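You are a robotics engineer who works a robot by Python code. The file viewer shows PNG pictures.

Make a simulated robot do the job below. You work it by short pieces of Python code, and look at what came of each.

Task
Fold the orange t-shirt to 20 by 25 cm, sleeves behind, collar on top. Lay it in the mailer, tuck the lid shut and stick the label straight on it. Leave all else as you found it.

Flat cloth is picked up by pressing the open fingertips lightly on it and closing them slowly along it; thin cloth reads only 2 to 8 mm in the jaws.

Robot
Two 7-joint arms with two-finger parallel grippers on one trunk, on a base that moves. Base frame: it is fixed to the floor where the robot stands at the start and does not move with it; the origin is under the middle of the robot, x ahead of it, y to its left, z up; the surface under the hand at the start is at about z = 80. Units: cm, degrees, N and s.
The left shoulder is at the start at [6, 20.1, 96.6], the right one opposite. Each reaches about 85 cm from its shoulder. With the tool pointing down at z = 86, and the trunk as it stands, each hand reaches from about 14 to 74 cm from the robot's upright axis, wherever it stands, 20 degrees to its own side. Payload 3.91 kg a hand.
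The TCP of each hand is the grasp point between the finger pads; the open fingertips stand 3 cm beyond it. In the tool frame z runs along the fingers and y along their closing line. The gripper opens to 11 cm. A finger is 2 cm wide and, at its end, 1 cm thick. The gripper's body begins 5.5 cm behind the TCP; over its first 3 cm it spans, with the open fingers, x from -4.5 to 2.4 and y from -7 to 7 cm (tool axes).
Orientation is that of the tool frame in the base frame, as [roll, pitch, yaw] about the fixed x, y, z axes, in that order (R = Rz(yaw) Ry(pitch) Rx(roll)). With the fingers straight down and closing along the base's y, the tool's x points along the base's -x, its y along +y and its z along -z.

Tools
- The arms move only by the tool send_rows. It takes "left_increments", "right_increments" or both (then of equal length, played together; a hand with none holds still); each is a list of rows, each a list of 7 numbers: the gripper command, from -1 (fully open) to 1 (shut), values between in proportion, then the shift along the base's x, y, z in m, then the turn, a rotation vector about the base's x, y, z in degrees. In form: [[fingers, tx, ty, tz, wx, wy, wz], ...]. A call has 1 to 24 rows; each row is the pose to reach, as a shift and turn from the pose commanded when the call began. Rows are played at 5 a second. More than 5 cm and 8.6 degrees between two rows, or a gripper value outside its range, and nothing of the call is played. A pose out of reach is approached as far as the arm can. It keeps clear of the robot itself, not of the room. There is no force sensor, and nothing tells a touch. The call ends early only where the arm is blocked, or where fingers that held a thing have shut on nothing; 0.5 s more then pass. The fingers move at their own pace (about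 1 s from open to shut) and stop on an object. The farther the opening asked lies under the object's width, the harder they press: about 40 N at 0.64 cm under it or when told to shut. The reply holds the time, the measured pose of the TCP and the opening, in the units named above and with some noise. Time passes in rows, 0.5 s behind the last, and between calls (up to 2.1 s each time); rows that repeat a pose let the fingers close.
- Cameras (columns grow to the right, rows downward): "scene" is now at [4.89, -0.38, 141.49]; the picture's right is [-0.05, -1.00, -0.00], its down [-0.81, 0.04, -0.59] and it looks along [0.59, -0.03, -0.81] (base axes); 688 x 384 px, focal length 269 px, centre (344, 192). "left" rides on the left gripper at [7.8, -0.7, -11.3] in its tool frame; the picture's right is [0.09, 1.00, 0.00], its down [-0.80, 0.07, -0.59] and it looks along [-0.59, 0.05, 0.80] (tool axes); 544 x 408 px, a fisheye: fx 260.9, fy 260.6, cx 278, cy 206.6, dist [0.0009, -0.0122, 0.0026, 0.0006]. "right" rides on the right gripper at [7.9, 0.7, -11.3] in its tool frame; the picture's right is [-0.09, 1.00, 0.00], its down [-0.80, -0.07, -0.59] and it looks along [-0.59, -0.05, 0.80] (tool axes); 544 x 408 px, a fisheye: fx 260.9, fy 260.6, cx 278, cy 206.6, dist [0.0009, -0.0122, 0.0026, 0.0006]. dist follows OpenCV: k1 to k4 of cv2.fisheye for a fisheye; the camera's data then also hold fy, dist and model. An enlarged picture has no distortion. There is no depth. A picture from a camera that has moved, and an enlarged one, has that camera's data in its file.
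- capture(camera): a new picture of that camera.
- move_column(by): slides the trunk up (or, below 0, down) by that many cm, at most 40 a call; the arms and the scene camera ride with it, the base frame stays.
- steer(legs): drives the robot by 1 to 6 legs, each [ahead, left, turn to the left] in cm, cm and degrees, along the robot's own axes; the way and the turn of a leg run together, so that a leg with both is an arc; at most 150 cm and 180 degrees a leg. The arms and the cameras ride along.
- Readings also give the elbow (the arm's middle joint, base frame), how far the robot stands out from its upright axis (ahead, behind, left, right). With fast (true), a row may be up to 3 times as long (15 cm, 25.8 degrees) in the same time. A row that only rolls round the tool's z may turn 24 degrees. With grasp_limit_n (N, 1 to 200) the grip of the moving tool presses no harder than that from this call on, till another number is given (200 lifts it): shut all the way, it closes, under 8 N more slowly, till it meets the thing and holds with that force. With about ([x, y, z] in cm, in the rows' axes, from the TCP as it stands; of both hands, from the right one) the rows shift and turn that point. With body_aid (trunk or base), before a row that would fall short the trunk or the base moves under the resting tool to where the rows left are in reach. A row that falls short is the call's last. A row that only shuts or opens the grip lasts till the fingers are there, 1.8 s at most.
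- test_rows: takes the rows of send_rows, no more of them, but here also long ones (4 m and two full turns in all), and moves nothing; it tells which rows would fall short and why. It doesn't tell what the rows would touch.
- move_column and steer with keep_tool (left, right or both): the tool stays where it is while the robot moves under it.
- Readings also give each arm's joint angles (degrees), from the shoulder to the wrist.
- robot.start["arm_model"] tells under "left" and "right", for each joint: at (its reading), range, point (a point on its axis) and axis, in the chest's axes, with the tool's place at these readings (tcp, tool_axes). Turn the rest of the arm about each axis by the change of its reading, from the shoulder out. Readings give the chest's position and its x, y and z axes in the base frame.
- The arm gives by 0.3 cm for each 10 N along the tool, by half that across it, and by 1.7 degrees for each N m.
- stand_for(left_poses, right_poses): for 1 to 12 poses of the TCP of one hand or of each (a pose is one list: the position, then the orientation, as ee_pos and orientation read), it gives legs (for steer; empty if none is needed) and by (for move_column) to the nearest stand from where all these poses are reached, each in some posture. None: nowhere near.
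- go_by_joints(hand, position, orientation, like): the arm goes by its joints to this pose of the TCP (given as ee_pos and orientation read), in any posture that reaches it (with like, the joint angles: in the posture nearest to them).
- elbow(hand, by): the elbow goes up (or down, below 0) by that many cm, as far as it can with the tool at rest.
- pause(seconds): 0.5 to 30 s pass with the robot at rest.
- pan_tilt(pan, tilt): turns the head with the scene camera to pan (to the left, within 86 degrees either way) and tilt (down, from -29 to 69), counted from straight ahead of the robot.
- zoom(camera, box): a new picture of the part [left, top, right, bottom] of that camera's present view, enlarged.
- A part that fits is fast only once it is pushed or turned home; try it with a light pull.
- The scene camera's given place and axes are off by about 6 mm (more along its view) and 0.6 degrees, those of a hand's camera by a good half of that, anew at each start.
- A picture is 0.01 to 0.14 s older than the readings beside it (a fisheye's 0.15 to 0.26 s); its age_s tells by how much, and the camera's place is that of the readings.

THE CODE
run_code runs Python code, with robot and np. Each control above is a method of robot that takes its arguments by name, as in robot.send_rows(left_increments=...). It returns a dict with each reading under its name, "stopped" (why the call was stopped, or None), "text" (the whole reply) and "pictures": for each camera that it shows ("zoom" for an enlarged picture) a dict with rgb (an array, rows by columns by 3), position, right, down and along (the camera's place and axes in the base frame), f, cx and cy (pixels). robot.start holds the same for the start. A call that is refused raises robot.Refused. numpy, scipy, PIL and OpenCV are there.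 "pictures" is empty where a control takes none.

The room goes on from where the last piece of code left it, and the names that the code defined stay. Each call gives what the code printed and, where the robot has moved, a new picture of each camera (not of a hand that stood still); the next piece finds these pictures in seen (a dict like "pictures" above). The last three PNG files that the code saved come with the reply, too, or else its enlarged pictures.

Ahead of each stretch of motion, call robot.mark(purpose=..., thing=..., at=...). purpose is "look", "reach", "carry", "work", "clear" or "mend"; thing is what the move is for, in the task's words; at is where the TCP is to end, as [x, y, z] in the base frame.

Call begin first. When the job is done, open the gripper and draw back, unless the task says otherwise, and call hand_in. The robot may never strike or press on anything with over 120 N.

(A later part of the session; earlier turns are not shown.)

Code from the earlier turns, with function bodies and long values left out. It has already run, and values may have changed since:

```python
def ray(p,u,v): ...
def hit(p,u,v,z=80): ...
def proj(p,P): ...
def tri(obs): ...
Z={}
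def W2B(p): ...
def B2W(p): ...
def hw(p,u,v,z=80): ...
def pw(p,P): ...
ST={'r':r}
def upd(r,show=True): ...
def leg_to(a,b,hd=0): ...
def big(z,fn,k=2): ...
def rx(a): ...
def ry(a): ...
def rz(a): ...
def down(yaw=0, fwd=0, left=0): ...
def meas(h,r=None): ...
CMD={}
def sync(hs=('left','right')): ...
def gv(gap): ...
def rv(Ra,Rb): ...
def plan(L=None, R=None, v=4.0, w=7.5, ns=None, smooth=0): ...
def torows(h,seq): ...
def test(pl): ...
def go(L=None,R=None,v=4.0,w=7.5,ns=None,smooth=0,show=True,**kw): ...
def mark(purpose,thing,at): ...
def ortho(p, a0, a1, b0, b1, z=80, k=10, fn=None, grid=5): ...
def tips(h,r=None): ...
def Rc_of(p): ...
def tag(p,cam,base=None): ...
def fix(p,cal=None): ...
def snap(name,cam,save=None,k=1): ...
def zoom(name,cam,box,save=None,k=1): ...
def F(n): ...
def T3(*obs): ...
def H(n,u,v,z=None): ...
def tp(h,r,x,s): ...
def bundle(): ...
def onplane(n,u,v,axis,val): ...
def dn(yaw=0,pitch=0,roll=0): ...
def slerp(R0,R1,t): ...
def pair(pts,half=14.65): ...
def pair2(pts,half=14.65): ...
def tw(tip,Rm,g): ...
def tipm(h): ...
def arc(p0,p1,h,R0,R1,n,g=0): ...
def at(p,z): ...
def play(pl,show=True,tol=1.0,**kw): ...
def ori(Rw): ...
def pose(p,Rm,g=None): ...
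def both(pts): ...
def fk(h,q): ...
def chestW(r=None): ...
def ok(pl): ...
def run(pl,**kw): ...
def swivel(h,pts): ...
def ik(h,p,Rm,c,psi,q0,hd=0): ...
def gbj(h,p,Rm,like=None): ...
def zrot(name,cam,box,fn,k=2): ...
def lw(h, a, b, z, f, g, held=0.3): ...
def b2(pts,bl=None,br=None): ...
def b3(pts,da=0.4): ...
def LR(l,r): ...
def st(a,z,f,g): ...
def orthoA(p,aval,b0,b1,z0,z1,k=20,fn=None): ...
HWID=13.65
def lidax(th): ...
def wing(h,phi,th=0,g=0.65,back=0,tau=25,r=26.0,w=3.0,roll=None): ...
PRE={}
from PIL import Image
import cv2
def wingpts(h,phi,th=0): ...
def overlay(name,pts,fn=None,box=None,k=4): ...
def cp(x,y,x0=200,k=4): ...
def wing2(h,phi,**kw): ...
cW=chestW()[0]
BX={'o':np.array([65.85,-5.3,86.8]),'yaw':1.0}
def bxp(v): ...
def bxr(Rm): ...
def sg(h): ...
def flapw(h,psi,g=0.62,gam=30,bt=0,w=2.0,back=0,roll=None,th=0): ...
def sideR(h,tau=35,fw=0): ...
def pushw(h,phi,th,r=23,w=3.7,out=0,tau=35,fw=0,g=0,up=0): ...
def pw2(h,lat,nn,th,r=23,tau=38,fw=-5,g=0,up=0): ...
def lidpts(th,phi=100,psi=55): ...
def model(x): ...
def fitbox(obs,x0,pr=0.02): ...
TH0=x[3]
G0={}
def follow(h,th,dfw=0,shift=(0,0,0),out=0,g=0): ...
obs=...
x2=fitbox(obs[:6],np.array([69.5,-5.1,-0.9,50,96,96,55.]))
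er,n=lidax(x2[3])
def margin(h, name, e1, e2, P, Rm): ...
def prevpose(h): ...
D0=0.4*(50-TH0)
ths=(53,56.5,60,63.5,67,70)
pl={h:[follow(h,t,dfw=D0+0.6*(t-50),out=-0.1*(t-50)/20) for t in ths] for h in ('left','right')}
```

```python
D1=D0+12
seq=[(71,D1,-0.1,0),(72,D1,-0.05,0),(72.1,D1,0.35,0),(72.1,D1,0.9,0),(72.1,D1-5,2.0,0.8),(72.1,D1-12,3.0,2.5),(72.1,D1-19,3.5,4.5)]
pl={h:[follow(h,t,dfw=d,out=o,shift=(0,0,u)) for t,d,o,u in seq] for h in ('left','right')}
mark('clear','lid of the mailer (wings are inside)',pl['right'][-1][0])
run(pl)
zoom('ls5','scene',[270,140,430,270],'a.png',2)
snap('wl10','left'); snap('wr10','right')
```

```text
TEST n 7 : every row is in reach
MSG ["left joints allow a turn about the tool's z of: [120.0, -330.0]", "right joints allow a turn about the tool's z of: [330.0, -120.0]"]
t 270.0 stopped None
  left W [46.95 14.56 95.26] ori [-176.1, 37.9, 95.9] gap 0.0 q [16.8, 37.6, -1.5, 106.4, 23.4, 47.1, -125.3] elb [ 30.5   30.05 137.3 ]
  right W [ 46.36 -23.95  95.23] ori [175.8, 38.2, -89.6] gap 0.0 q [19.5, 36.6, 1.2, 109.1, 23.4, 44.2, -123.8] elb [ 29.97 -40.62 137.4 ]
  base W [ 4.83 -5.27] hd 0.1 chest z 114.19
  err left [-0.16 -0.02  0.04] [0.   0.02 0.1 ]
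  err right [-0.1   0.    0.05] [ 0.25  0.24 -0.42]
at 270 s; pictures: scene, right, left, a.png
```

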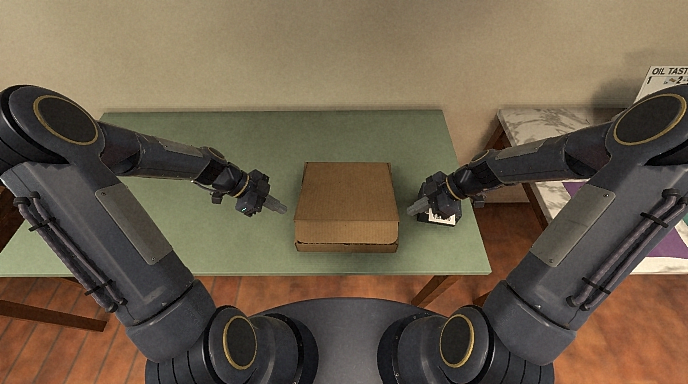

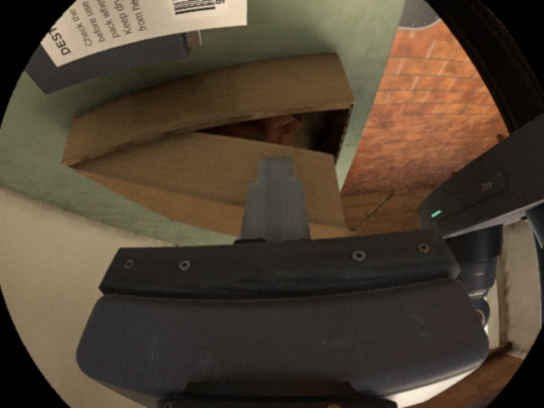

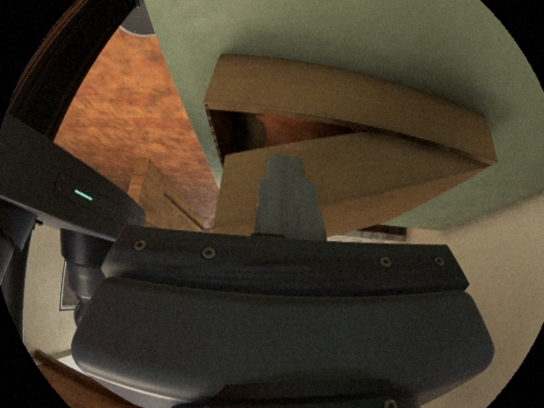

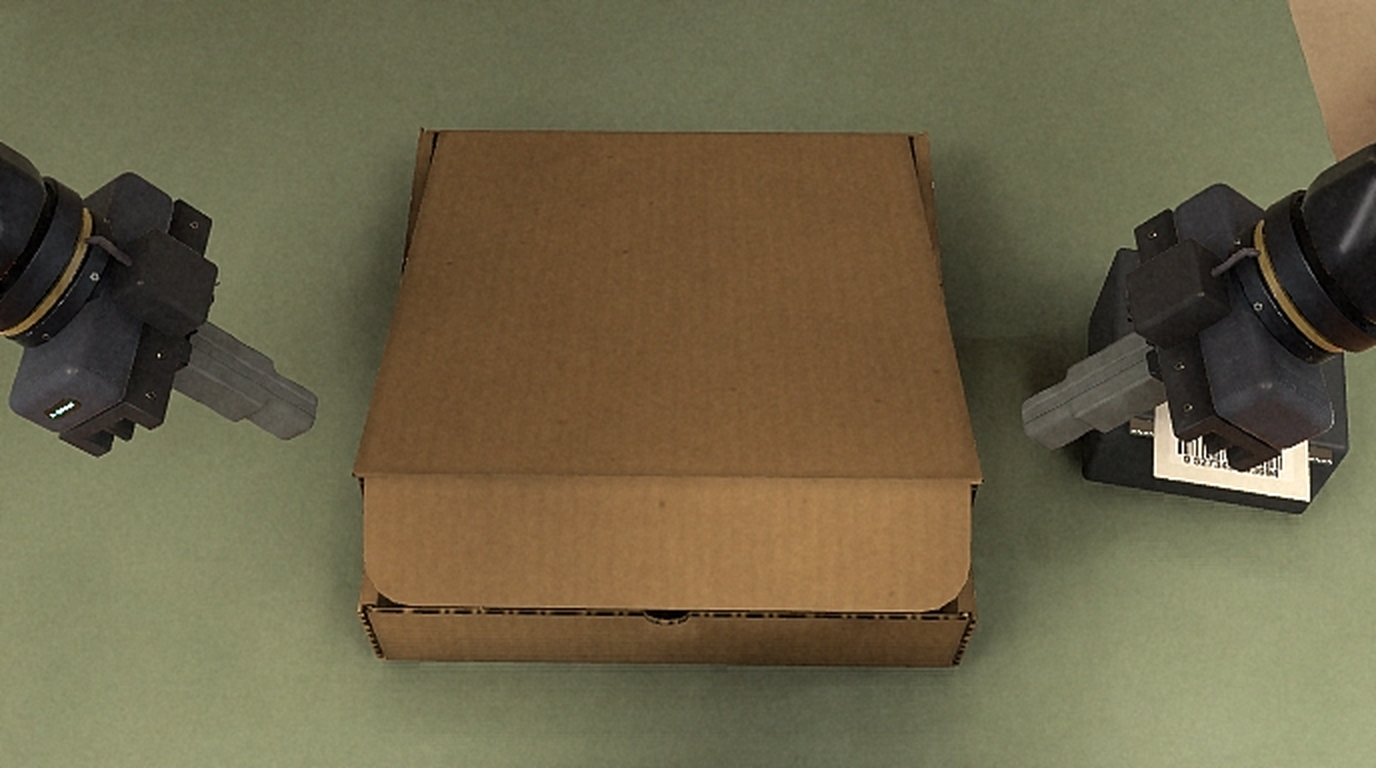

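```python
zoom('sl','left',[140,80,260,260]); zoom('sr','right',[300,80,420,260])
Image.fromarray(np.hstack([cv2.resize(Z[k]['rgb'],None,fx=1.6,fy=1.6,interpolation=cv2.INTER_CUBIC) for k in ('sl','sr')])).save('ab.png')
print(Z['sl']['rgb'].shape)
obs=[('ls5','cL',354/2,475/2),('ls5','cR',982/2,481/2),('ls5','fL',359/2,606/2),('ls5','fR',978/2,615/2),('ls5','bkL',419/2,130/2),('ls5','bkR',928/2,133/2)]
x3=fitbox(obs,np.array([69.5,-5.1,-0.9,70,88,88,55.]))
```

```text
(544, 544, 3)
fit a0,b0,yaw,th,phl,phr,psi [69.5  -5.03 -0.75 70.15 88.   88.   55.  ] res [ 0.02 -0.02  0.01  0.01  0.    0.   -0.03 -0.05  0.01  0.03 -0.01  0.06]
at 270 s; pictures: ab.png
```

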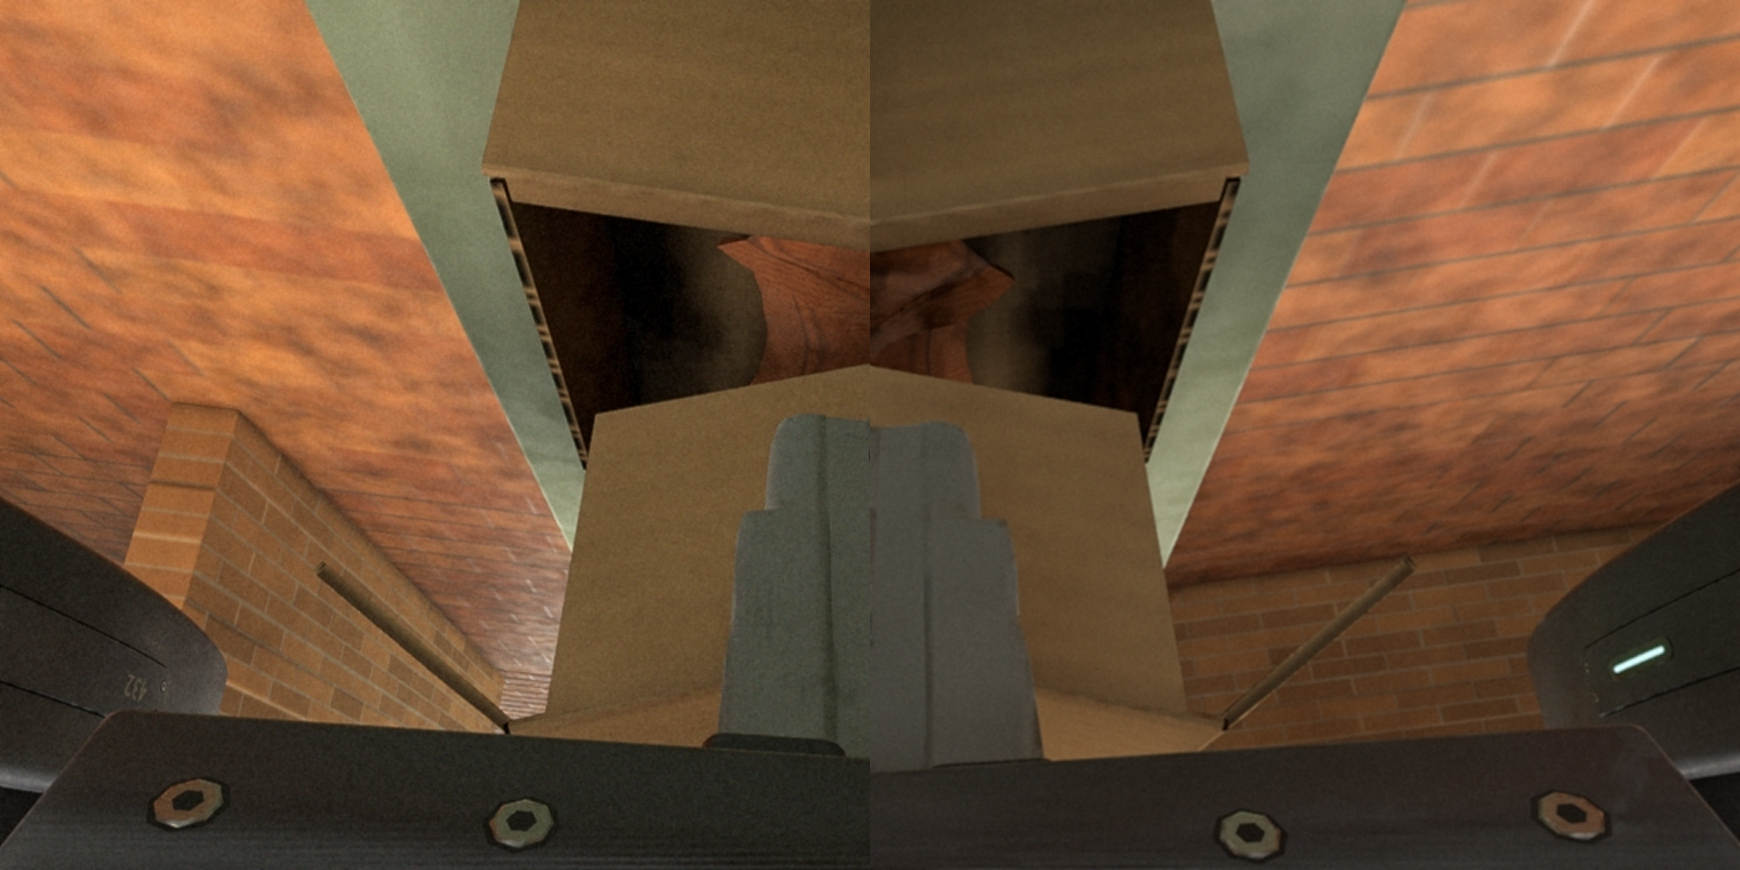

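```python
BX['o']=np.array([x3[0],x3[1],86.8]); BX['yaw']=x3[2]
def tob(P): return rz(BX['yaw']).T@(np.array(P)-BX['o'])
k=1.6
print('L corner',T3(('sl',507/k,725/k),('ls5',354/2,475/2)))
print('R corner',T3(('sr',(1226-870)/k,724/k),('ls5',982/2,481/2)))
print('L wall',T3(('sl',482/k,165/k),('ls5',359/2,606/2)))
print('R wall',T3(('sr',(1249-870)/k,165/k),('ls5',978/2,615/2)))
print('L flap tip',T3(('sl',320/k,568/k),('ls5',405/2,605/2)))
print('R flap tip',T3(('sr',(1410-870)/k,561/k),('ls5',925/2,611/2)))
for n_,u,v,b_ in (('sl',507,725,9.0),('sl',482,165,10.25),('sl',497,182,9.5),('sl',320,568,7.5),('sl',596,413,9.15),('sr',356,724,-18.3),('sr',379,165,-19.55),('sr',363,182,-18.8),('sr',540,561,-16.8),('sr',266,413,-18.45)):
    print(n_,u,v,tob(onplane(n_,u/k,v/k,1,b_)).round(2))
```

```text
L corner (array([41.76,  9.11, 96.62]), array([0.08, 0.08]))
R corner (array([ 41.48, -18.37,  96.63]), array([0.02, 0.02]))
L wall (array([39.8 , 10.39, 86.58]), array([0.18, 0.18]))
R wall (array([ 39.42, -19.63,  86.57]), array([0.07, 0.07]))
L flap tip (array([36.97,  6.87, 93.58]), array([0.07, 0.07]))
R flap tip (array([ 36.74, -15.89,  93.51]), array([0.05, 0.05]))
sl 507 725 [-28.03  13.66   9.77]
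sl 482 165 [-30.14  14.88  -0.44]
sl 497 182 [-30.07  14.13  -0.67]
sl 320 568 [-32.47  12.1    6.94]
sl 596 413 [-27.45  13.82   3.79]
sr 356 724 [-27.87 -13.64   9.81]
sr 379 165 [-29.99 -14.92  -0.33]
sr 363 182 [-29.9  -14.17  -0.56]
sr 540 561 [-32.27 -12.2    6.94]
sr 266 413 [-27.32 -13.78   3.81]
at 270 s; pictures: none, as the robot has not moved
```

```python
BX['o']=np.array([69.55,-5.0,86.55]); BX['yaw']=-0.72
from scipy.optimize import brentq
def Pf(th,psi,w):
    er,n=lidax(th); p=np.radians(psi); ef=np.cos(p)*er+np.sin(p)*n; no=np.sin(p)*er-np.cos(p)*n
    return 29.5*er+w*ef+0.15*no
def alpha_c(th,psi,w,g,clr=0):
    er,n=lidax(th); P=Pf(th,psi,w)
    return brentq(lambda al:-(P+g*np.array([np.cos(np.radians(al)),0,np.sin(np.radians(al))]))@n-0.15-clr,-30,60)
def Cpose(P,al,g,b=0,gam=0):
    Rm=sideR('right',gam,al); u=np.array([np.cos(np.radians(al)),0,np.sin(np.radians(al))])
    return tw(bxp(P+u*g/2+[0,b,0]),bxr(Rm),g)
G=6.5
for th,psi,w in [(70.2,53,3.5),(70.3,65,3.5),(70.8,78,3.4),(71.5,92,3.3),(72.3,106,3.3),(77,106,3.3),(81.5,106,3.3)]:
    print(th,psi,Pf(th,psi,w).round(2),round(alpha_c(th,psi,w,G),1))
for cz in (104,98):
    c=np.array([5.08,-4.92,cz]); print(cz)
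    for al,th in ((14,71),(24,81.5),(24,90)):
        p,Rm,g=Cpose(Pf(th,106,3.3),al,G)
        for sw in (0,20): q,e,el=ik('right',p,Rm,c,sw,np.array([-30,30,5,115,-40,45,-20.])); print('  R',al,sw,q.round(0),round(e,2),el.round(0))
    p,Rm,g=tw(bxp([1.6,0,-2.3]),bxr(sideR('left',15,8)),0); q,e,el=ik('left',p,Rm,c,15,PRE['left'][2]); print('  L',q.round(0),round(e,2),el.round(0))
print(np.linalg.norm(rv(CMD['right'][1],Cpose(Pf(70,53,3.5),14,G)[1])))
```

```text
70.2 53 [-30.77   0.     8.2 ] 6.3
70.3 65 [-30.34   0.     7.56] 10.4
70.8 78 [-29.75   0.     6.87] 12.8
71.5 92 [-29.06   0.     6.24] 13.6
72.3 106 [-28.35   0.     5.67] 13.5
77 106 [-28.72   0.     3.33] 18.2
81.5 106 [-28.89   0.     1.07] 22.7
104
  R 14 0 [-63.  34. -30. 111. -13.  40. -44.] 0.0 [ 19. -19. 136.]
  R 14 20 [-34.  31.   8. 111. -39.  48. -22.] 0.0 [ 25. -26. 135.]
  R 24 0 [-63.  38. -25. 122. -42.  24. -11.] 0.0 [ 20. -17. 135.]
  R 24 20 [-35.  35.   9. 122. -68.  39.   9.] 0.0 [ 27. -24. 134.]
  R 24 0 [-59.  45. -21. 123. -59.  19.   7.] 0.0 [ 23. -14. 134.]
  R 24 20 [-34.  42.   7. 123. -80.  36.  21.] 0.0 [ 30. -22. 132.]
  L [-16.  68.  -5.  50.  -3.  56. -77.] 0.0 [ 41.  11. 119.]
98
  R 14 0 [-69.  29. -35. 106. -11.  51. -47.] 0.0 [ 17. -21. 131.]
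  R 14 20 [-36.  25.   8. 106. -33.  58. -28.] 0.0 [ 22. -28. 130.]
  R 24 0 [-71.  30. -31. 119. -29.  34. -25.] 0.0 [ 17. -20. 131.]
  R 24 20 [-36.  27.  11. 119. -54.  46.  -5.] 0.0 [ 23. -27. 129.]
  R 24 0 [-65.  35. -26. 121. -37.  27. -16.] 0.0 [ 19. -18. 130.]
  R 24 20 [-35.  33.   9. 121. -63.  41.   5.] 0.0 [ 26. -25. 128.]
  L [-18.  64.  -5.  48.  -2.  62. -76.] 0.0 [ 40.  12. 115.]
41.53064480139764
at 270 s; pictures: none, as the robot has not moved
```

```python
mark('reach','lid of the mailer (tuck flap)',Cpose(Pf(70.2,53,3.5),14,G)[0])
upd(robot.move_column(by=-17,keep_tool='both')); sync()
RB=bxr(sideR('left',15,8))
Lp=[tw([56,10,94],bxr(sideR('left',30,0)),0),tw([68.5,1,92],bxr(sideR('left',20,6)),0),tw(bxp([2.7,0,0.8]),RB,0),tw(bxp([2.3,0,-1.6]),RB,0),tw(bxp([1.6,0,-1.8]),RB,0)]
P0=Pf(70.2,53,3.5)
Rp=[tw([45,-22.5,98.5],bxr(sideR('right',31,0)),3),tw([42,-13,100.5],bxr(sideR('right',13,8)),G),Cpose(P0+[-0.3,0,3.2],14,G),Cpose(P0+[-0.25,0,1.4],14,G),Cpose(P0+[-0.2,0,0.6],14,G)]
pl=plan(L=Lp,R=Rp)
for i in range(len(pl['left'])): print([(pl[h][i][0]+3*pl[h][i][1][:,2]).round(1) for h in pl])
run(pl)
zoom('ts1','scene',[250,150,450,330],'a.png',2)
snap('tr1','right','b.png',2)
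```

```text
t 273.2 stopped None
  left W [46.97 14.57 95.3 ] ori [-176.2, 37.9, 95.8] gap 0.0 q [7.4, 17.4, -2.6, 100.8, 19.1, 69.2, -107.5] elb [ 20.78  27.59 127.  ]
  right W [ 46.4  -23.92  95.25] ori [175.9, 38.2, -89.5] gap 0.0 q [10.1, 15.6, 0.5, 103.5, 19.3, 66.8, -105.2] elb [ 19.87 -37.64 127.2 ]
  base W [ 4.83 -5.27] hd 0.1 chest z 97.15
[array([49.9, 11.8, 93.3]), array([ 45.9, -22.2,  94.8])]
[array([52.9, 10.9, 93.6]), array([ 45.4, -22.4,  96.6])]
[array([56., 10., 94.]), array([ 45. , -22.5,  98.5])]
[array([59.1,  7.7, 93.5]), array([ 44.2, -20.1,  99. ])]
[array([62.2,  5.5, 93. ]), array([ 43.5, -17.7,  99.5])]
[array([65.4,  3.2, 92.5]), array([ 42.7, -15.4, 100. ])]
[array([68.5,  1. , 92. ]), array([ 42. , -13. , 100.5])]
[array([69.7, -1. , 90.4]), array([ 41.9, -10.2,  99.9])]
[array([71. , -3. , 88.9]), array([41.8, -7.4, 99.3])]
[array([72.2, -5. , 87.4]), array([41.6, -4.6, 98.7])]
[array([71.8, -5. , 85. ]), array([41.7, -4.6, 96.9])]
[array([71.1, -5. , 84.8]), array([41.7, -4.7, 96.1])]
TEST n 12 : every row is in reach
MSG ["left joints allow a turn about the tool's z of: [110.0, -170.0]", "right joints allow a turn about the tool's z of: [160.0, -150.0]"]
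t 276.2 stopped None
  left W [70.74 -4.31 87.58] ori [171.8, 14.8, 91.3] gap 0.0 q [-18.8, 63.3, -5.8, 46.6, -1.8, 64.4, -76.4] elb [ 39.39  11.41 114.8 ]
  right W [41.05 -4.65 99.02] ori [-166.0, -0.1, -86.1] gap 6.53 q [-31.3, 20.4, 19.1, 106.5, -34.0, 64.9, -24.4] elb [ 21.05 -30.1  129.  ]
  base W [ 4.83 -5.27] hd 0.1 chest z 97.15
  err left [-0.02 -0.07 -0.04] [ 0.05  0.07 -0.26]
  err right [ 0.04 -0.01 -0.03] [-0.1   0.    0.22]
at 276 s; pictures: scene, right, left, a.png, b.png
```

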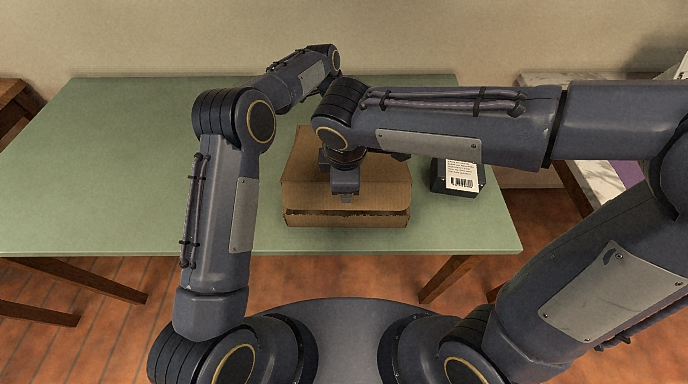

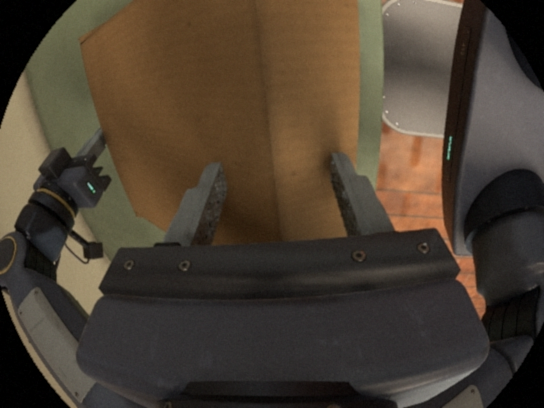

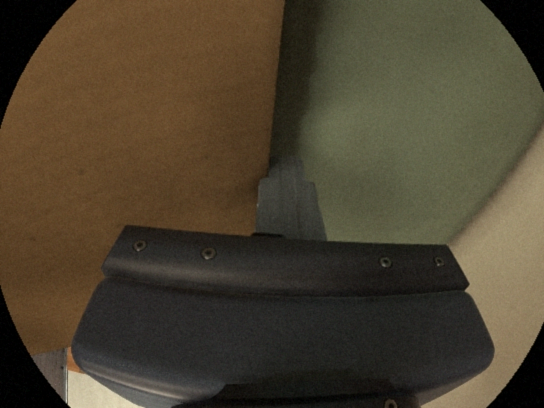

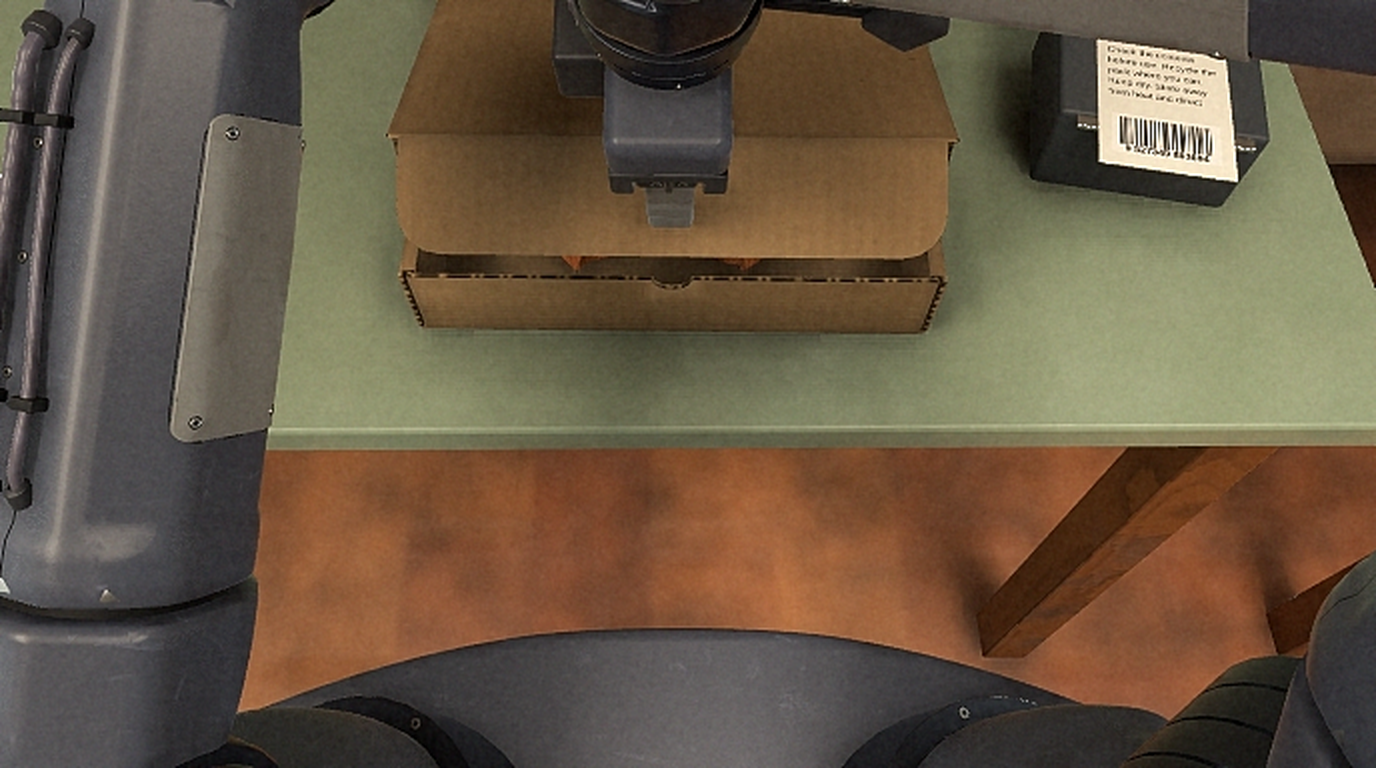

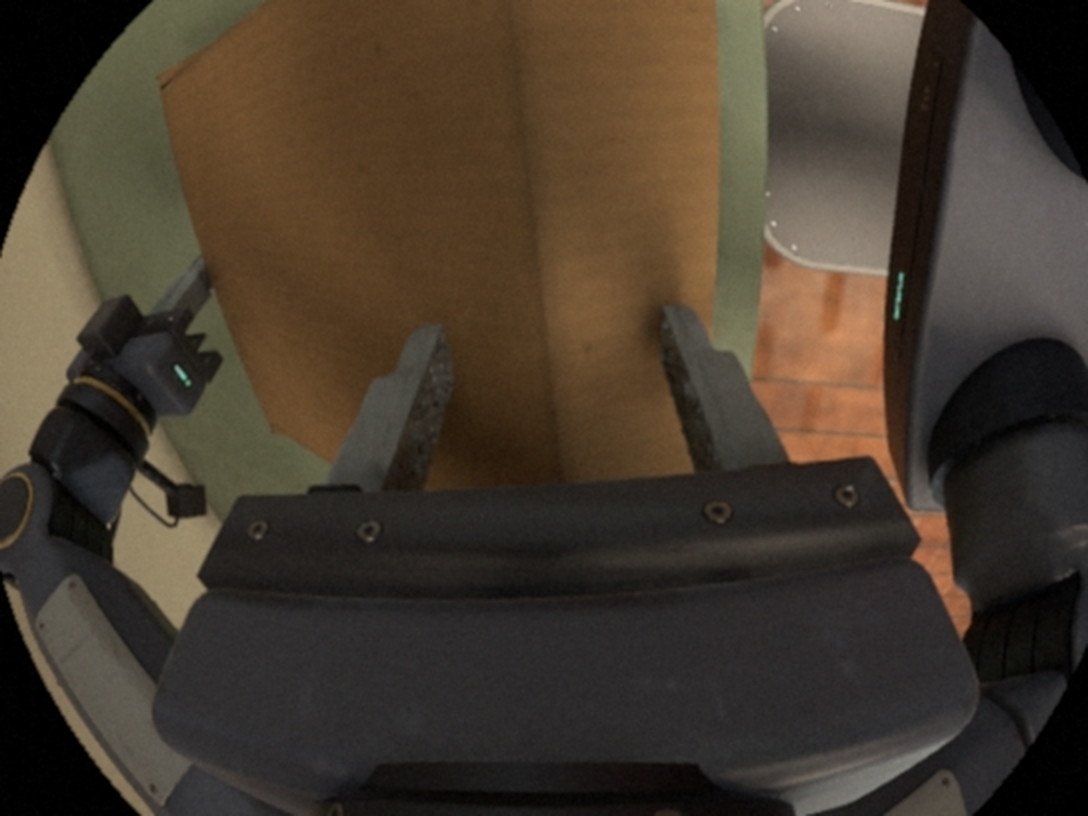

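```python
obs=[('ts1','cL',387/2,134/2),('ts1','cR',959/2,140/2),('ts1','fL',399/2,271/2),('ts1','fR',947/2,279/2)]
x4=fitbox(obs,np.array([69.5,-5.03,-0.75,70.15,88,88,55.]))
assert abs(x4[3]-70.15)<1.2 and abs(x4[0]-69.5)<0.5
seq=[(70.2,53,3.5,14),(70.3,63,3.5,14),(70.7,74,3.45,14),(71.2,85,3.35,14),(71.8,96,3.3,14),(72.5,106,3.3,None),(74.5,107,3.3,None),(76.5,107,3.3,None),(78,107,3.3,None)]
pl={'right':[Cpose(Pf(t,p_,w_),al if al else alpha_c(t,p_,w_,G),G) for t,p_,w_,al in seq]}
mark('work','lid of the mailer (tuck the flap in)',pl['right'][-1][0])
run(pl)
zoom('ts2','scene',[270,170,430,260],'a.png',2)
```

```text
fit a0,b0,yaw,th,phl,phr,psi [69.41 -5.09 -0.97 69.98 88.   88.   55.  ] res [ 0.03 -0.02 -0.01  0.01 -0.01  0.02 -0.   -0.01]
TEST n 9 : every row is in reach
MSG ["right joints allow a turn about the tool's z of: [240.0, -170.0]"]
t 278.4 stopped None
  left W [70.92 -4.24 87.6 ] ori [171.5, 14.7, 91.4] gap 0.0 q [-18.8, 63.4, -5.8, 46.4, -1.8, 64.2, -76.3] elb [ 39.39  11.41 114.7 ]
  right W [42.7  -4.67 93.29] ori [-161.5, 0.0, -86.2] gap 6.6 q [-32.2, 25.2, 14.9, 113.1, -44.0, 52.7, -16.2] elb [ 23.1  -28.26 128.5 ]
  base W [ 4.84 -5.27] hd 0.1 chest z 97.15
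  err right [-0.23 -0.    0.01] [0.01 0.52 0.12]
at 278 s; pictures: scene, right, a.png
```

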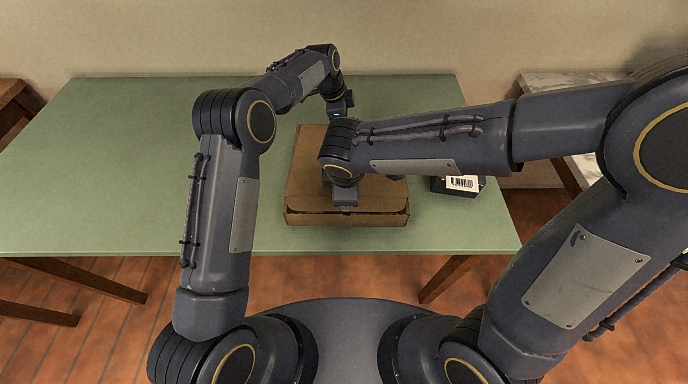

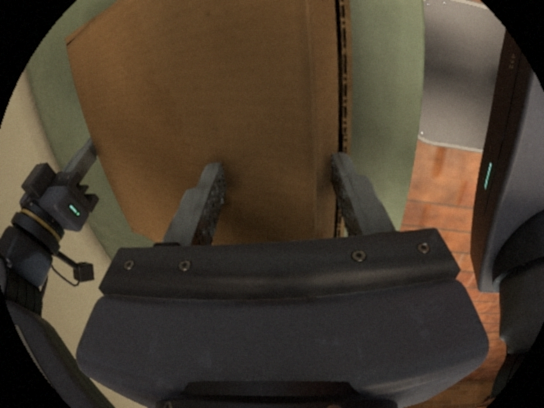

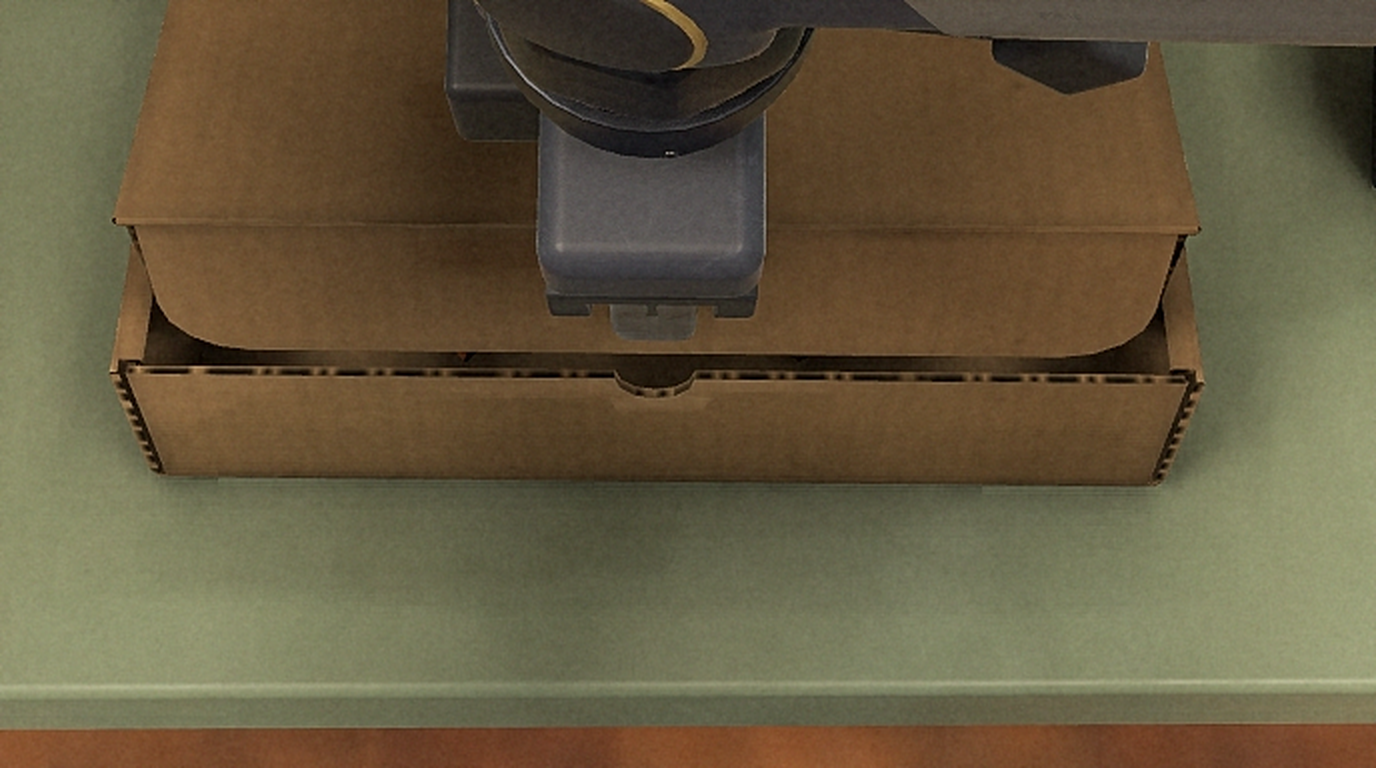

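```python
zoom('tr2','right',[290,20,380,140],'b.png',2)
print(Z['tr2']['rgb'].shape)
```

```text
(544, 544, 3)
at 278 s; pictures: b.png
```

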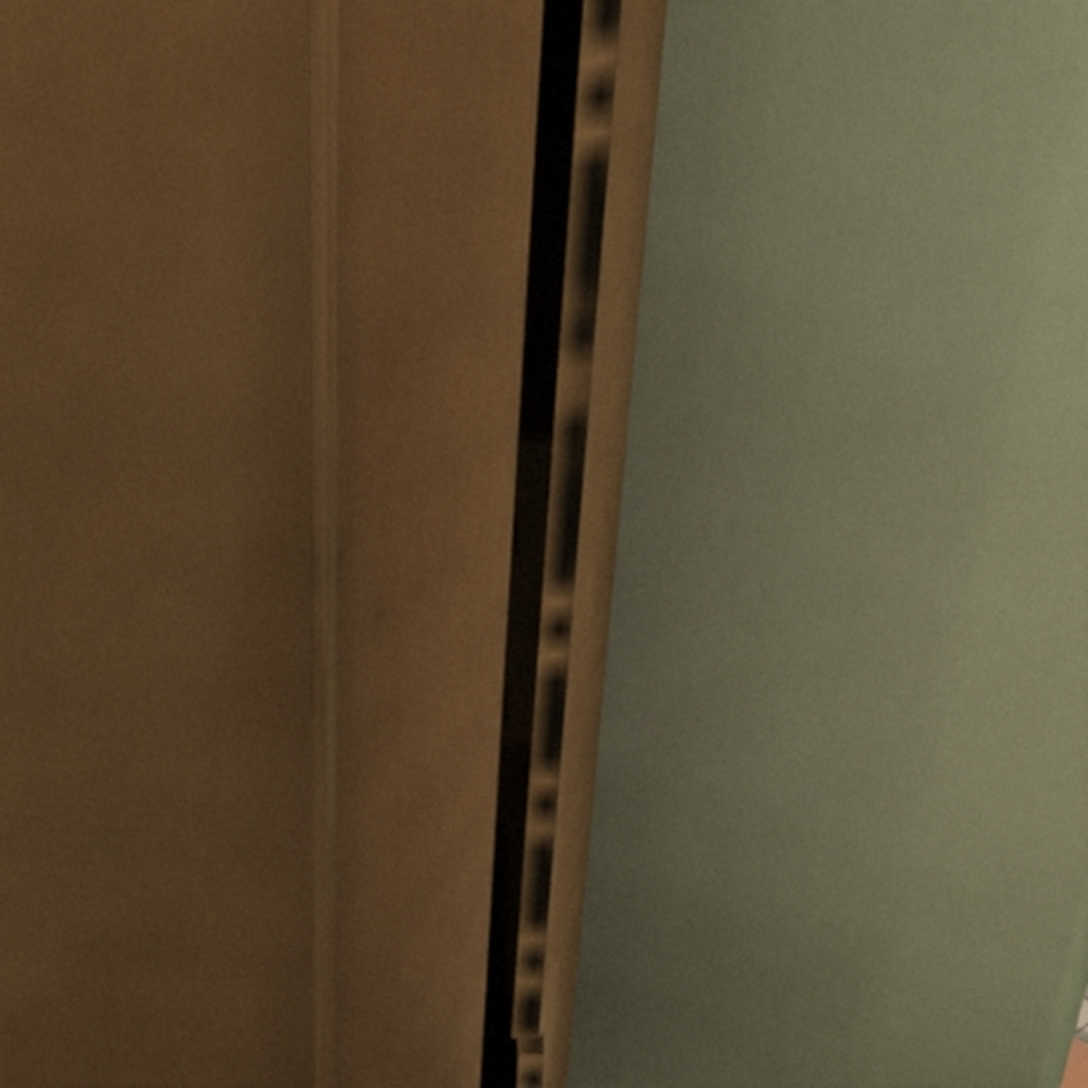

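```python
seq=[(78.5,111,3.3),(80.3,112,3.3),(82,111,3.3)]
rows=[Cpose(Pf(t,p_,w_),alpha_c(t,p_,w_,G),G) for t,p_,w_ in seq]
al=alpha_c(82,111,3.3,G); u=np.array([np.cos(np.radians(al)),0,np.sin(np.radians(al))])
def Bpose(th,r,clr=0,al=al):
    er,n=lidax(th); Pb=r*er-(0.15+clr)*n
    return Cpose(Pb-G*np.array([np.cos(np.radians(al)),0,np.sin(np.radians(al))]),al,G)
er,n=lidax(82); r0=(Pf(82,111,3.3)+G*u)@er; print('alpha',al,'r0',r0)
rows+=[Bpose(82.2,r0+1.0,0.25),Bpose(82.3,25.3,0.25),Bpose(84,25.5),Bpose(86,25.5),Bpose(88,25.5),Bpose(89.3,25.5)]
pl={'right':rows}
for w_ in rows: print(tob(w_[0]+3*w_[1][:,2]-G/2*np.sign(w_[1][0,1])*w_[1][:,1]).round(2))
mark('work','lid of the mailer (tuck the flap in and press it shut)',rows[-1][0])
run(pl)
zoom('ts3','scene',[270,170,430,260],'a.png',2)
```

```text
alpha 22.352500958125045 r0 22.848359096263046
[-28.51  -0.     2.6 ]
[-28.52  -0.     1.71]
[-28.62   0.     0.86]
[-29.59   0.     1.16]
[-31.03  -0.     1.31]
[-31.36  -0.     0.34]
[-31.44   0.    -0.54]
[-31.49   0.    -1.43]
[-31.51   0.    -2.01]
TEST n 9 : every row is in reach
MSG ["right joints allow a turn about the tool's z of: [230.0, -180.0]"]
t 280.7 stopped None
  left W [70.75 -4.27 87.53] ori [171.7, 14.8, 91.4] gap 0.0 q [-18.8, 63.3, -5.8, 46.8, -1.8, 64.1, -76.3] elb [ 39.39  11.41 114.8 ]
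  right W [39.91 -4.63 88.68] ori [-157.6, 0.0, -86.2] gap 6.53 q [-38.1, 27.9, 11.0, 122.9, -55.9, 44.0, 0.8] elb [ 23.37 -26.07 128.6 ]
  base W [ 4.83 -5.27] hd 0.1 chest z 97.15
  err right [0.   0.   0.13] [-0.   -0.05  0.12]
at 281 s; pictures: scene, right, a.png
```

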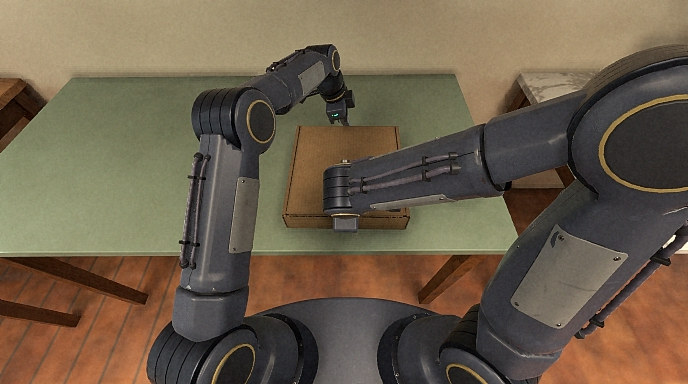

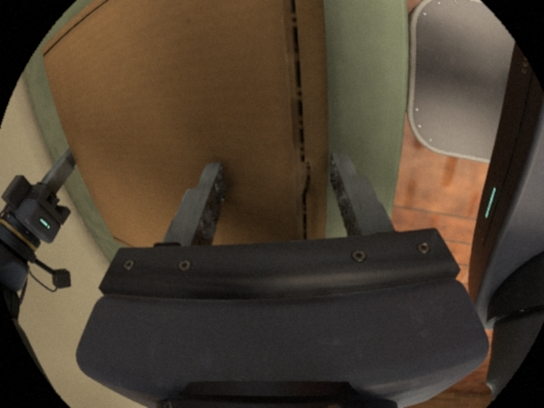

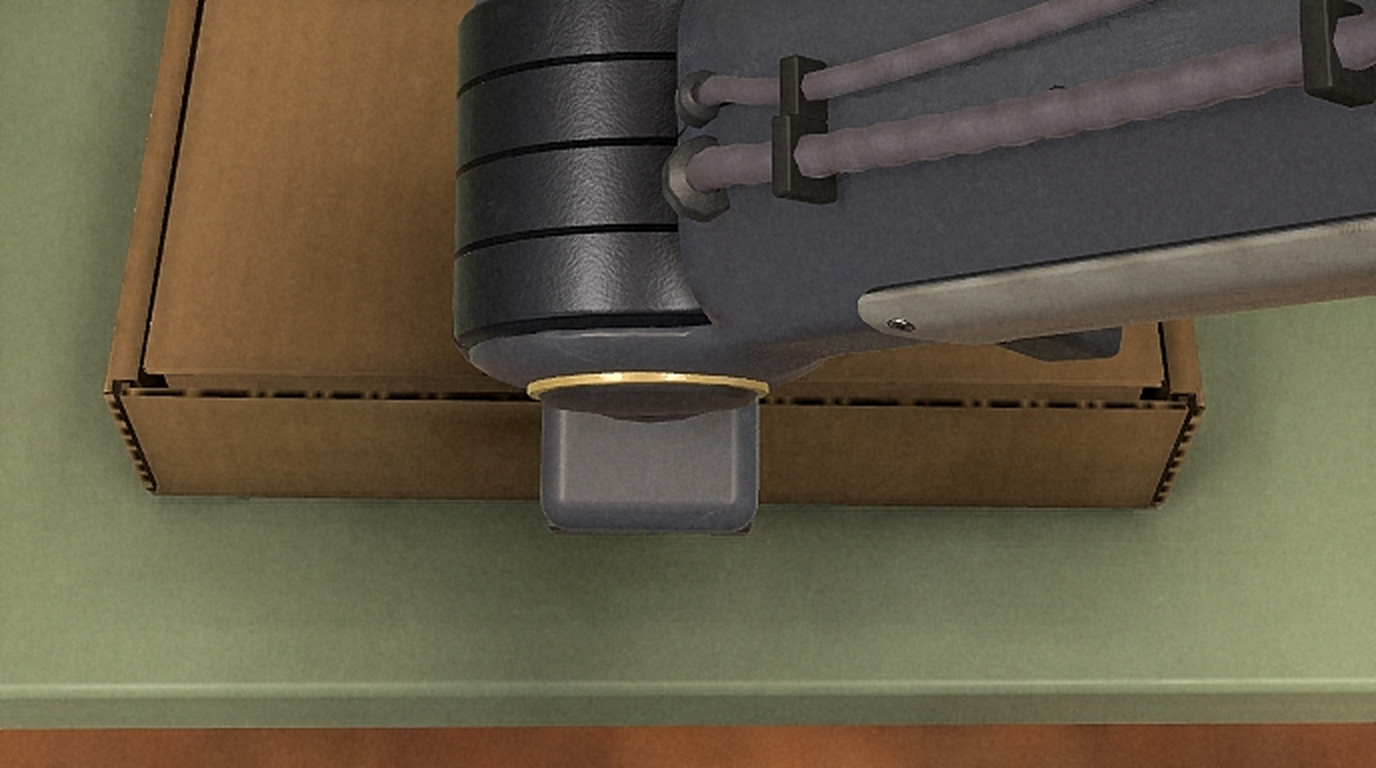

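```python
zoom('tl3','scene',[275,200,315,235],'a.png',1)
rows=[Bpose(90.1,25.5),Bpose(90.7,25.5),Bpose(90.7,25.5)]
run({'right':rows})
zoom('tl4','scene',[275,200,315,235],'b.png',1)
Image.fromarray(np.vstack([Z['tl3']['rgb'],Z['tl4']['rgb']])).save('ab.png')
zoom('tr4','right',[250,20,370,200],'c.png',2)
```

```text
TEST n 3 : every row is in reach
MSG ["right joints allow a turn about the tool's z of: [230.0, -180.0]"]
t 281.4 stopped None
  left W [70.76 -4.28 87.52] ori [171.7, 14.8, 91.4] gap 0.0 q [-18.8, 63.3, -5.8, 46.8, -1.8, 64.1, -76.3] elb [ 39.39  11.41 114.8 ]
  right W [39.89 -4.62 88.02] ori [-157.6, 0.0, -86.2] gap 6.56 q [-38.4, 28.7, 10.3, 123.3, -57.2, 42.9, 2.3] elb [ 23.7  -25.69 128.5 ]
  base W [ 4.84 -5.27] hd 0.1 chest z 97.15
  err right [-0.01  0.    0.09] [-0.   -0.05  0.12]
at 281 s; pictures: scene, right, b.png, ab.png, c.png
```

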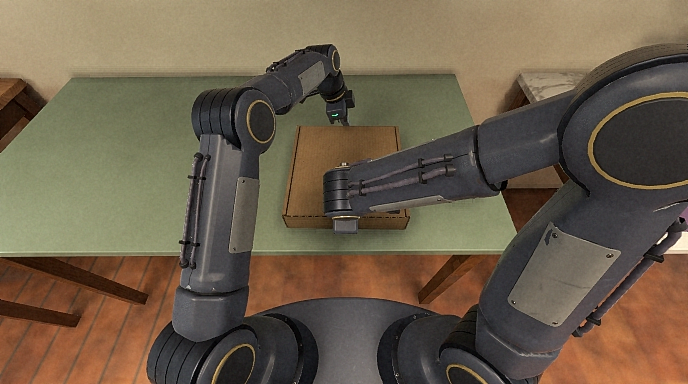

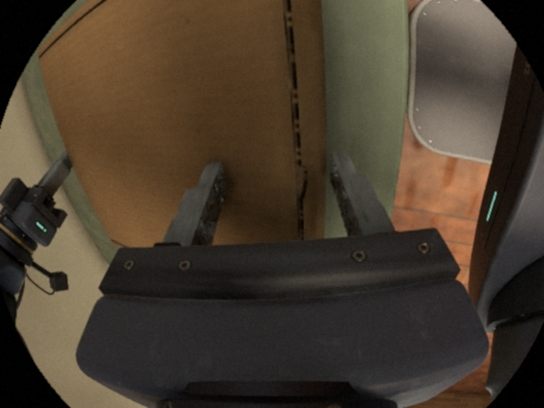

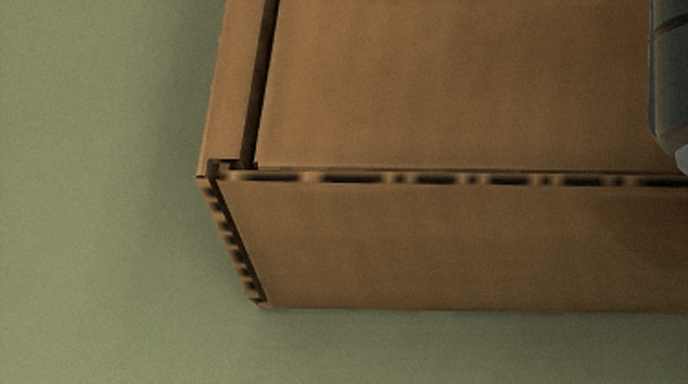

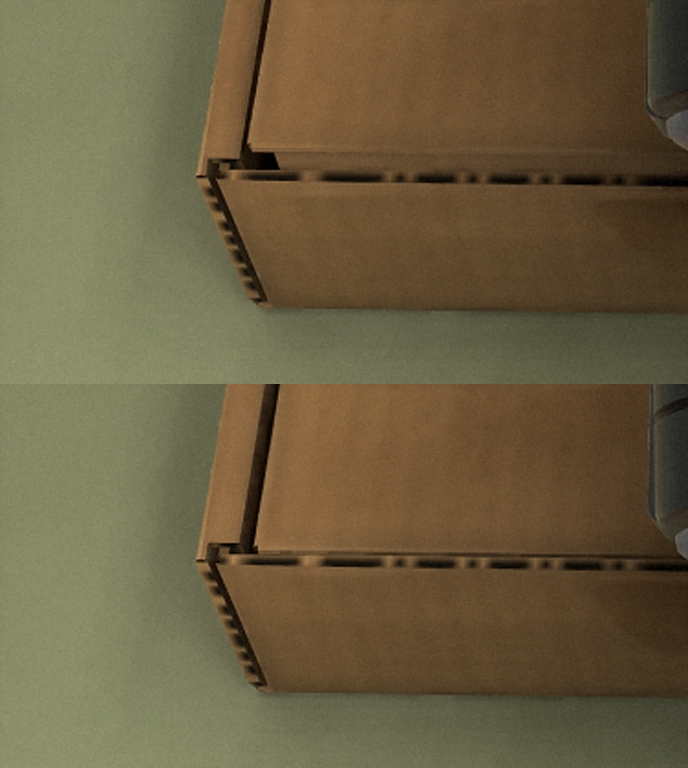

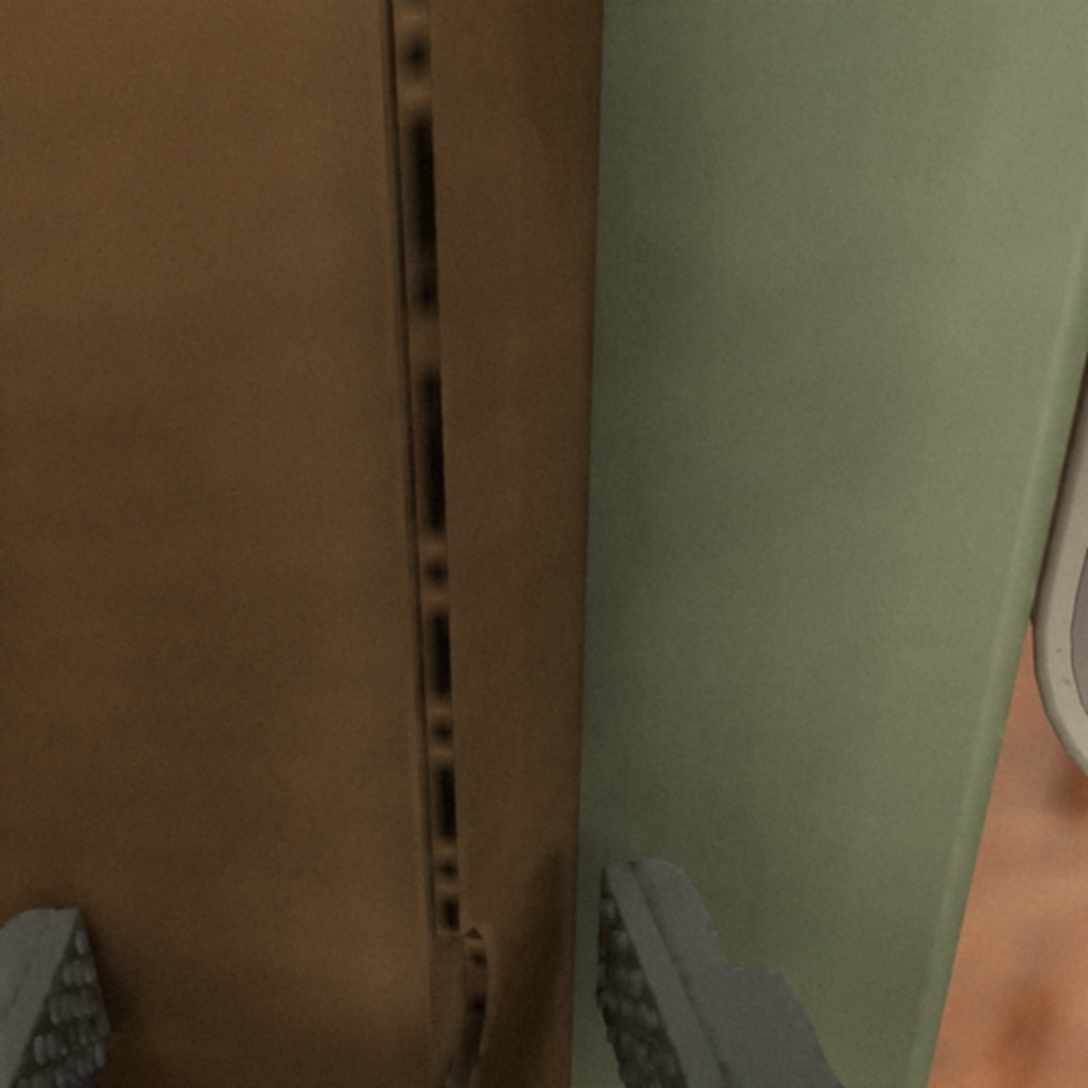

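```python
print(T3(('pr1',262,266),('pr2',283.5,279),('ts1',1098/2,161/2)))
print(T3(('pr1',392.5,284),('pr2',429,301),('ts1',1235/2,181/2)))
print(T3(('pr1',268,123),('pr2',287,105)))
for n_,pts in (('pr2',[(287,105),(423,112),(429,301),(283.5,279)]),('pr1',[(268,123),(391,133),(392.5,284),(262,266)])):
    print([H(n_,u,v,87.0).round(2) for u,v in pts])
print('printer top',[H('pr2',u,v,86.9).round(1) for u,v in [(251,67),(457,93),(465,252),(245,219)]], 'bar',[T3(('pr1',)+a,('pr2',)+b) for a,b in [((244,231),(262,238)),((411,254),(449,265))]])
def labR(yaw,dl): return rz(yaw)@sideR('right',0,90-dl)
def labpose(tip,yaw,dl,g): return tw(tip,labR(yaw,dl),g)
for ba,cz in ((-13,97),(-13,88),(-16,97),(-16,88)):
    c=np.array([ba+0.25,-4.92,cz]); print(ba,cz)
    for nm,w_ in (('pre',labpose([43.3,-32.4,87.1],-10.5,0,3)),('grip',labpose([48.2,-33.3,87.1],-10.5,0,0)),('place',labpose([50.4,-4.8,89.8],-1,20,0))):
        q,e,el=ik('right',w_[0],w_[1],c,15,np.array([-7.7,29,-14.5,135.8,7.4,-70,-100])); print('  ',nm,q.round(0),round(e,2),el.round(0))
    for tau,fw in ((40,15),(40,25)):
        w_=tw([58.3,-4.8,87.5],sideR('left',tau,fw),0); q,e,el=ik('left',w_[0],w_[1],c,15,PRE['left'][2]); print('   pin',fw,q.round(0),round(e,2))
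```

```text
(array([ 46.73, -29.1 ,  87.07]), array([0.05, 0.05, 0.09]))
(array([ 45.61, -36.79,  86.68]), array([0.03, 0.07, 0.09]))
(array([ 57.97, -31.22,  87.19]), array([0.01, 0.01]))
[array([ 58.09, -31.28,  87.  ]), array([ 57.58, -39.08,  87.  ]), array([ 45.39, -36.68,  87.  ]), array([ 46.72, -29.13,  87.  ])]
[array([ 58.14, -31.31,  87.  ]), array([ 57.24, -39.  ,  87.  ]), array([ 45.38, -36.68,  87.  ]), array([ 46.75, -29.15,  87.  ])]
printer top [array([ 60.9, -29.7,  86.9]), array([ 59. , -41.4,  86.9]), array([ 48.4, -39.4,  86.9]), array([ 50.5, -27.7,  86.9])] bar [(array([ 48.92, -28.23,  87.6 ]), array([0.04, 0.04])), (array([ 47.47, -38.17,  87.17]), array([0., 0.]))]
-13 97
   pre [   6.   48.   -8.  127.   -1.  -89. -104.] 0.0 [ 18. -35. 117.]
   grip [   7.   49.   -7.  118.   -1.  -80. -104.] 0.0 [ 18. -35. 117.]
   place [ -31.   51.   -3.  102.   48.  -50. -130.] 0.0 [ 15. -20. 122.]
   pin 15 [  -9.   66.   -6.   39.   27.   63. -101.] 0.0
   pin 25 [  -9.   60.   -6.   53.   32.   49. -113.] 0.0
-13 88
   pre [  -2.   30.  -10.  131.    4.  -73. -106.] 0.0 [ 10. -35. 116.]
   grip [  -0.   33.   -9.  121.    3.  -67. -106.] 0.0 [ 12. -35. 115.]
   place [ -35.   40.   -3.  100.   62.  -44. -147.] 0.0 [ 11. -22. 117.]
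   pin 15 [-11.  64.  -6.  28.  25.  74. -92.] 0.0
   pin 25 [ -12.   56.   -6.   46.   28.   58. -104.] 0.0
-16 97
   pre [   6.   49.   -7.  122.   -0.  -84. -104.] 0.0 [ 15. -35. 117.]
   grip [   6.   50.   -7.  112.   -0.  -75. -104.] 0.0 [ 16. -35. 116.]
   place [ -30.   53.   -3.   96.   48.  -46. -133.] 0.0 [ 14. -20. 121.]
   pin 15 [ -7.  76.  -5.  18.  25.  73. -96.] 0.0
   pin 25 [  -8.   67.   -5.   40.   30.   54. -109.] 0.0
-16 88
   pre [  -2.   32.   -9.  125.    4.  -70. -107.] 0.0 [  8. -34. 115.]
   grip [  -0.   36.   -8.  115.    4.  -63. -107.] 0.0 [ 10. -34. 114.]
   place [ -33.   43.   -4.   94.   62.  -41. -150.] 0.0 [  9. -22. 116.]
   pin 15 [ -9.  77.  -5.   2.  23.  85. -87.] 0.76
   pin 25 [ -11.   64.   -6.   30.   26.   65. -100.] 0.0
at 281 s; pictures: none, as the robot has not moved
```

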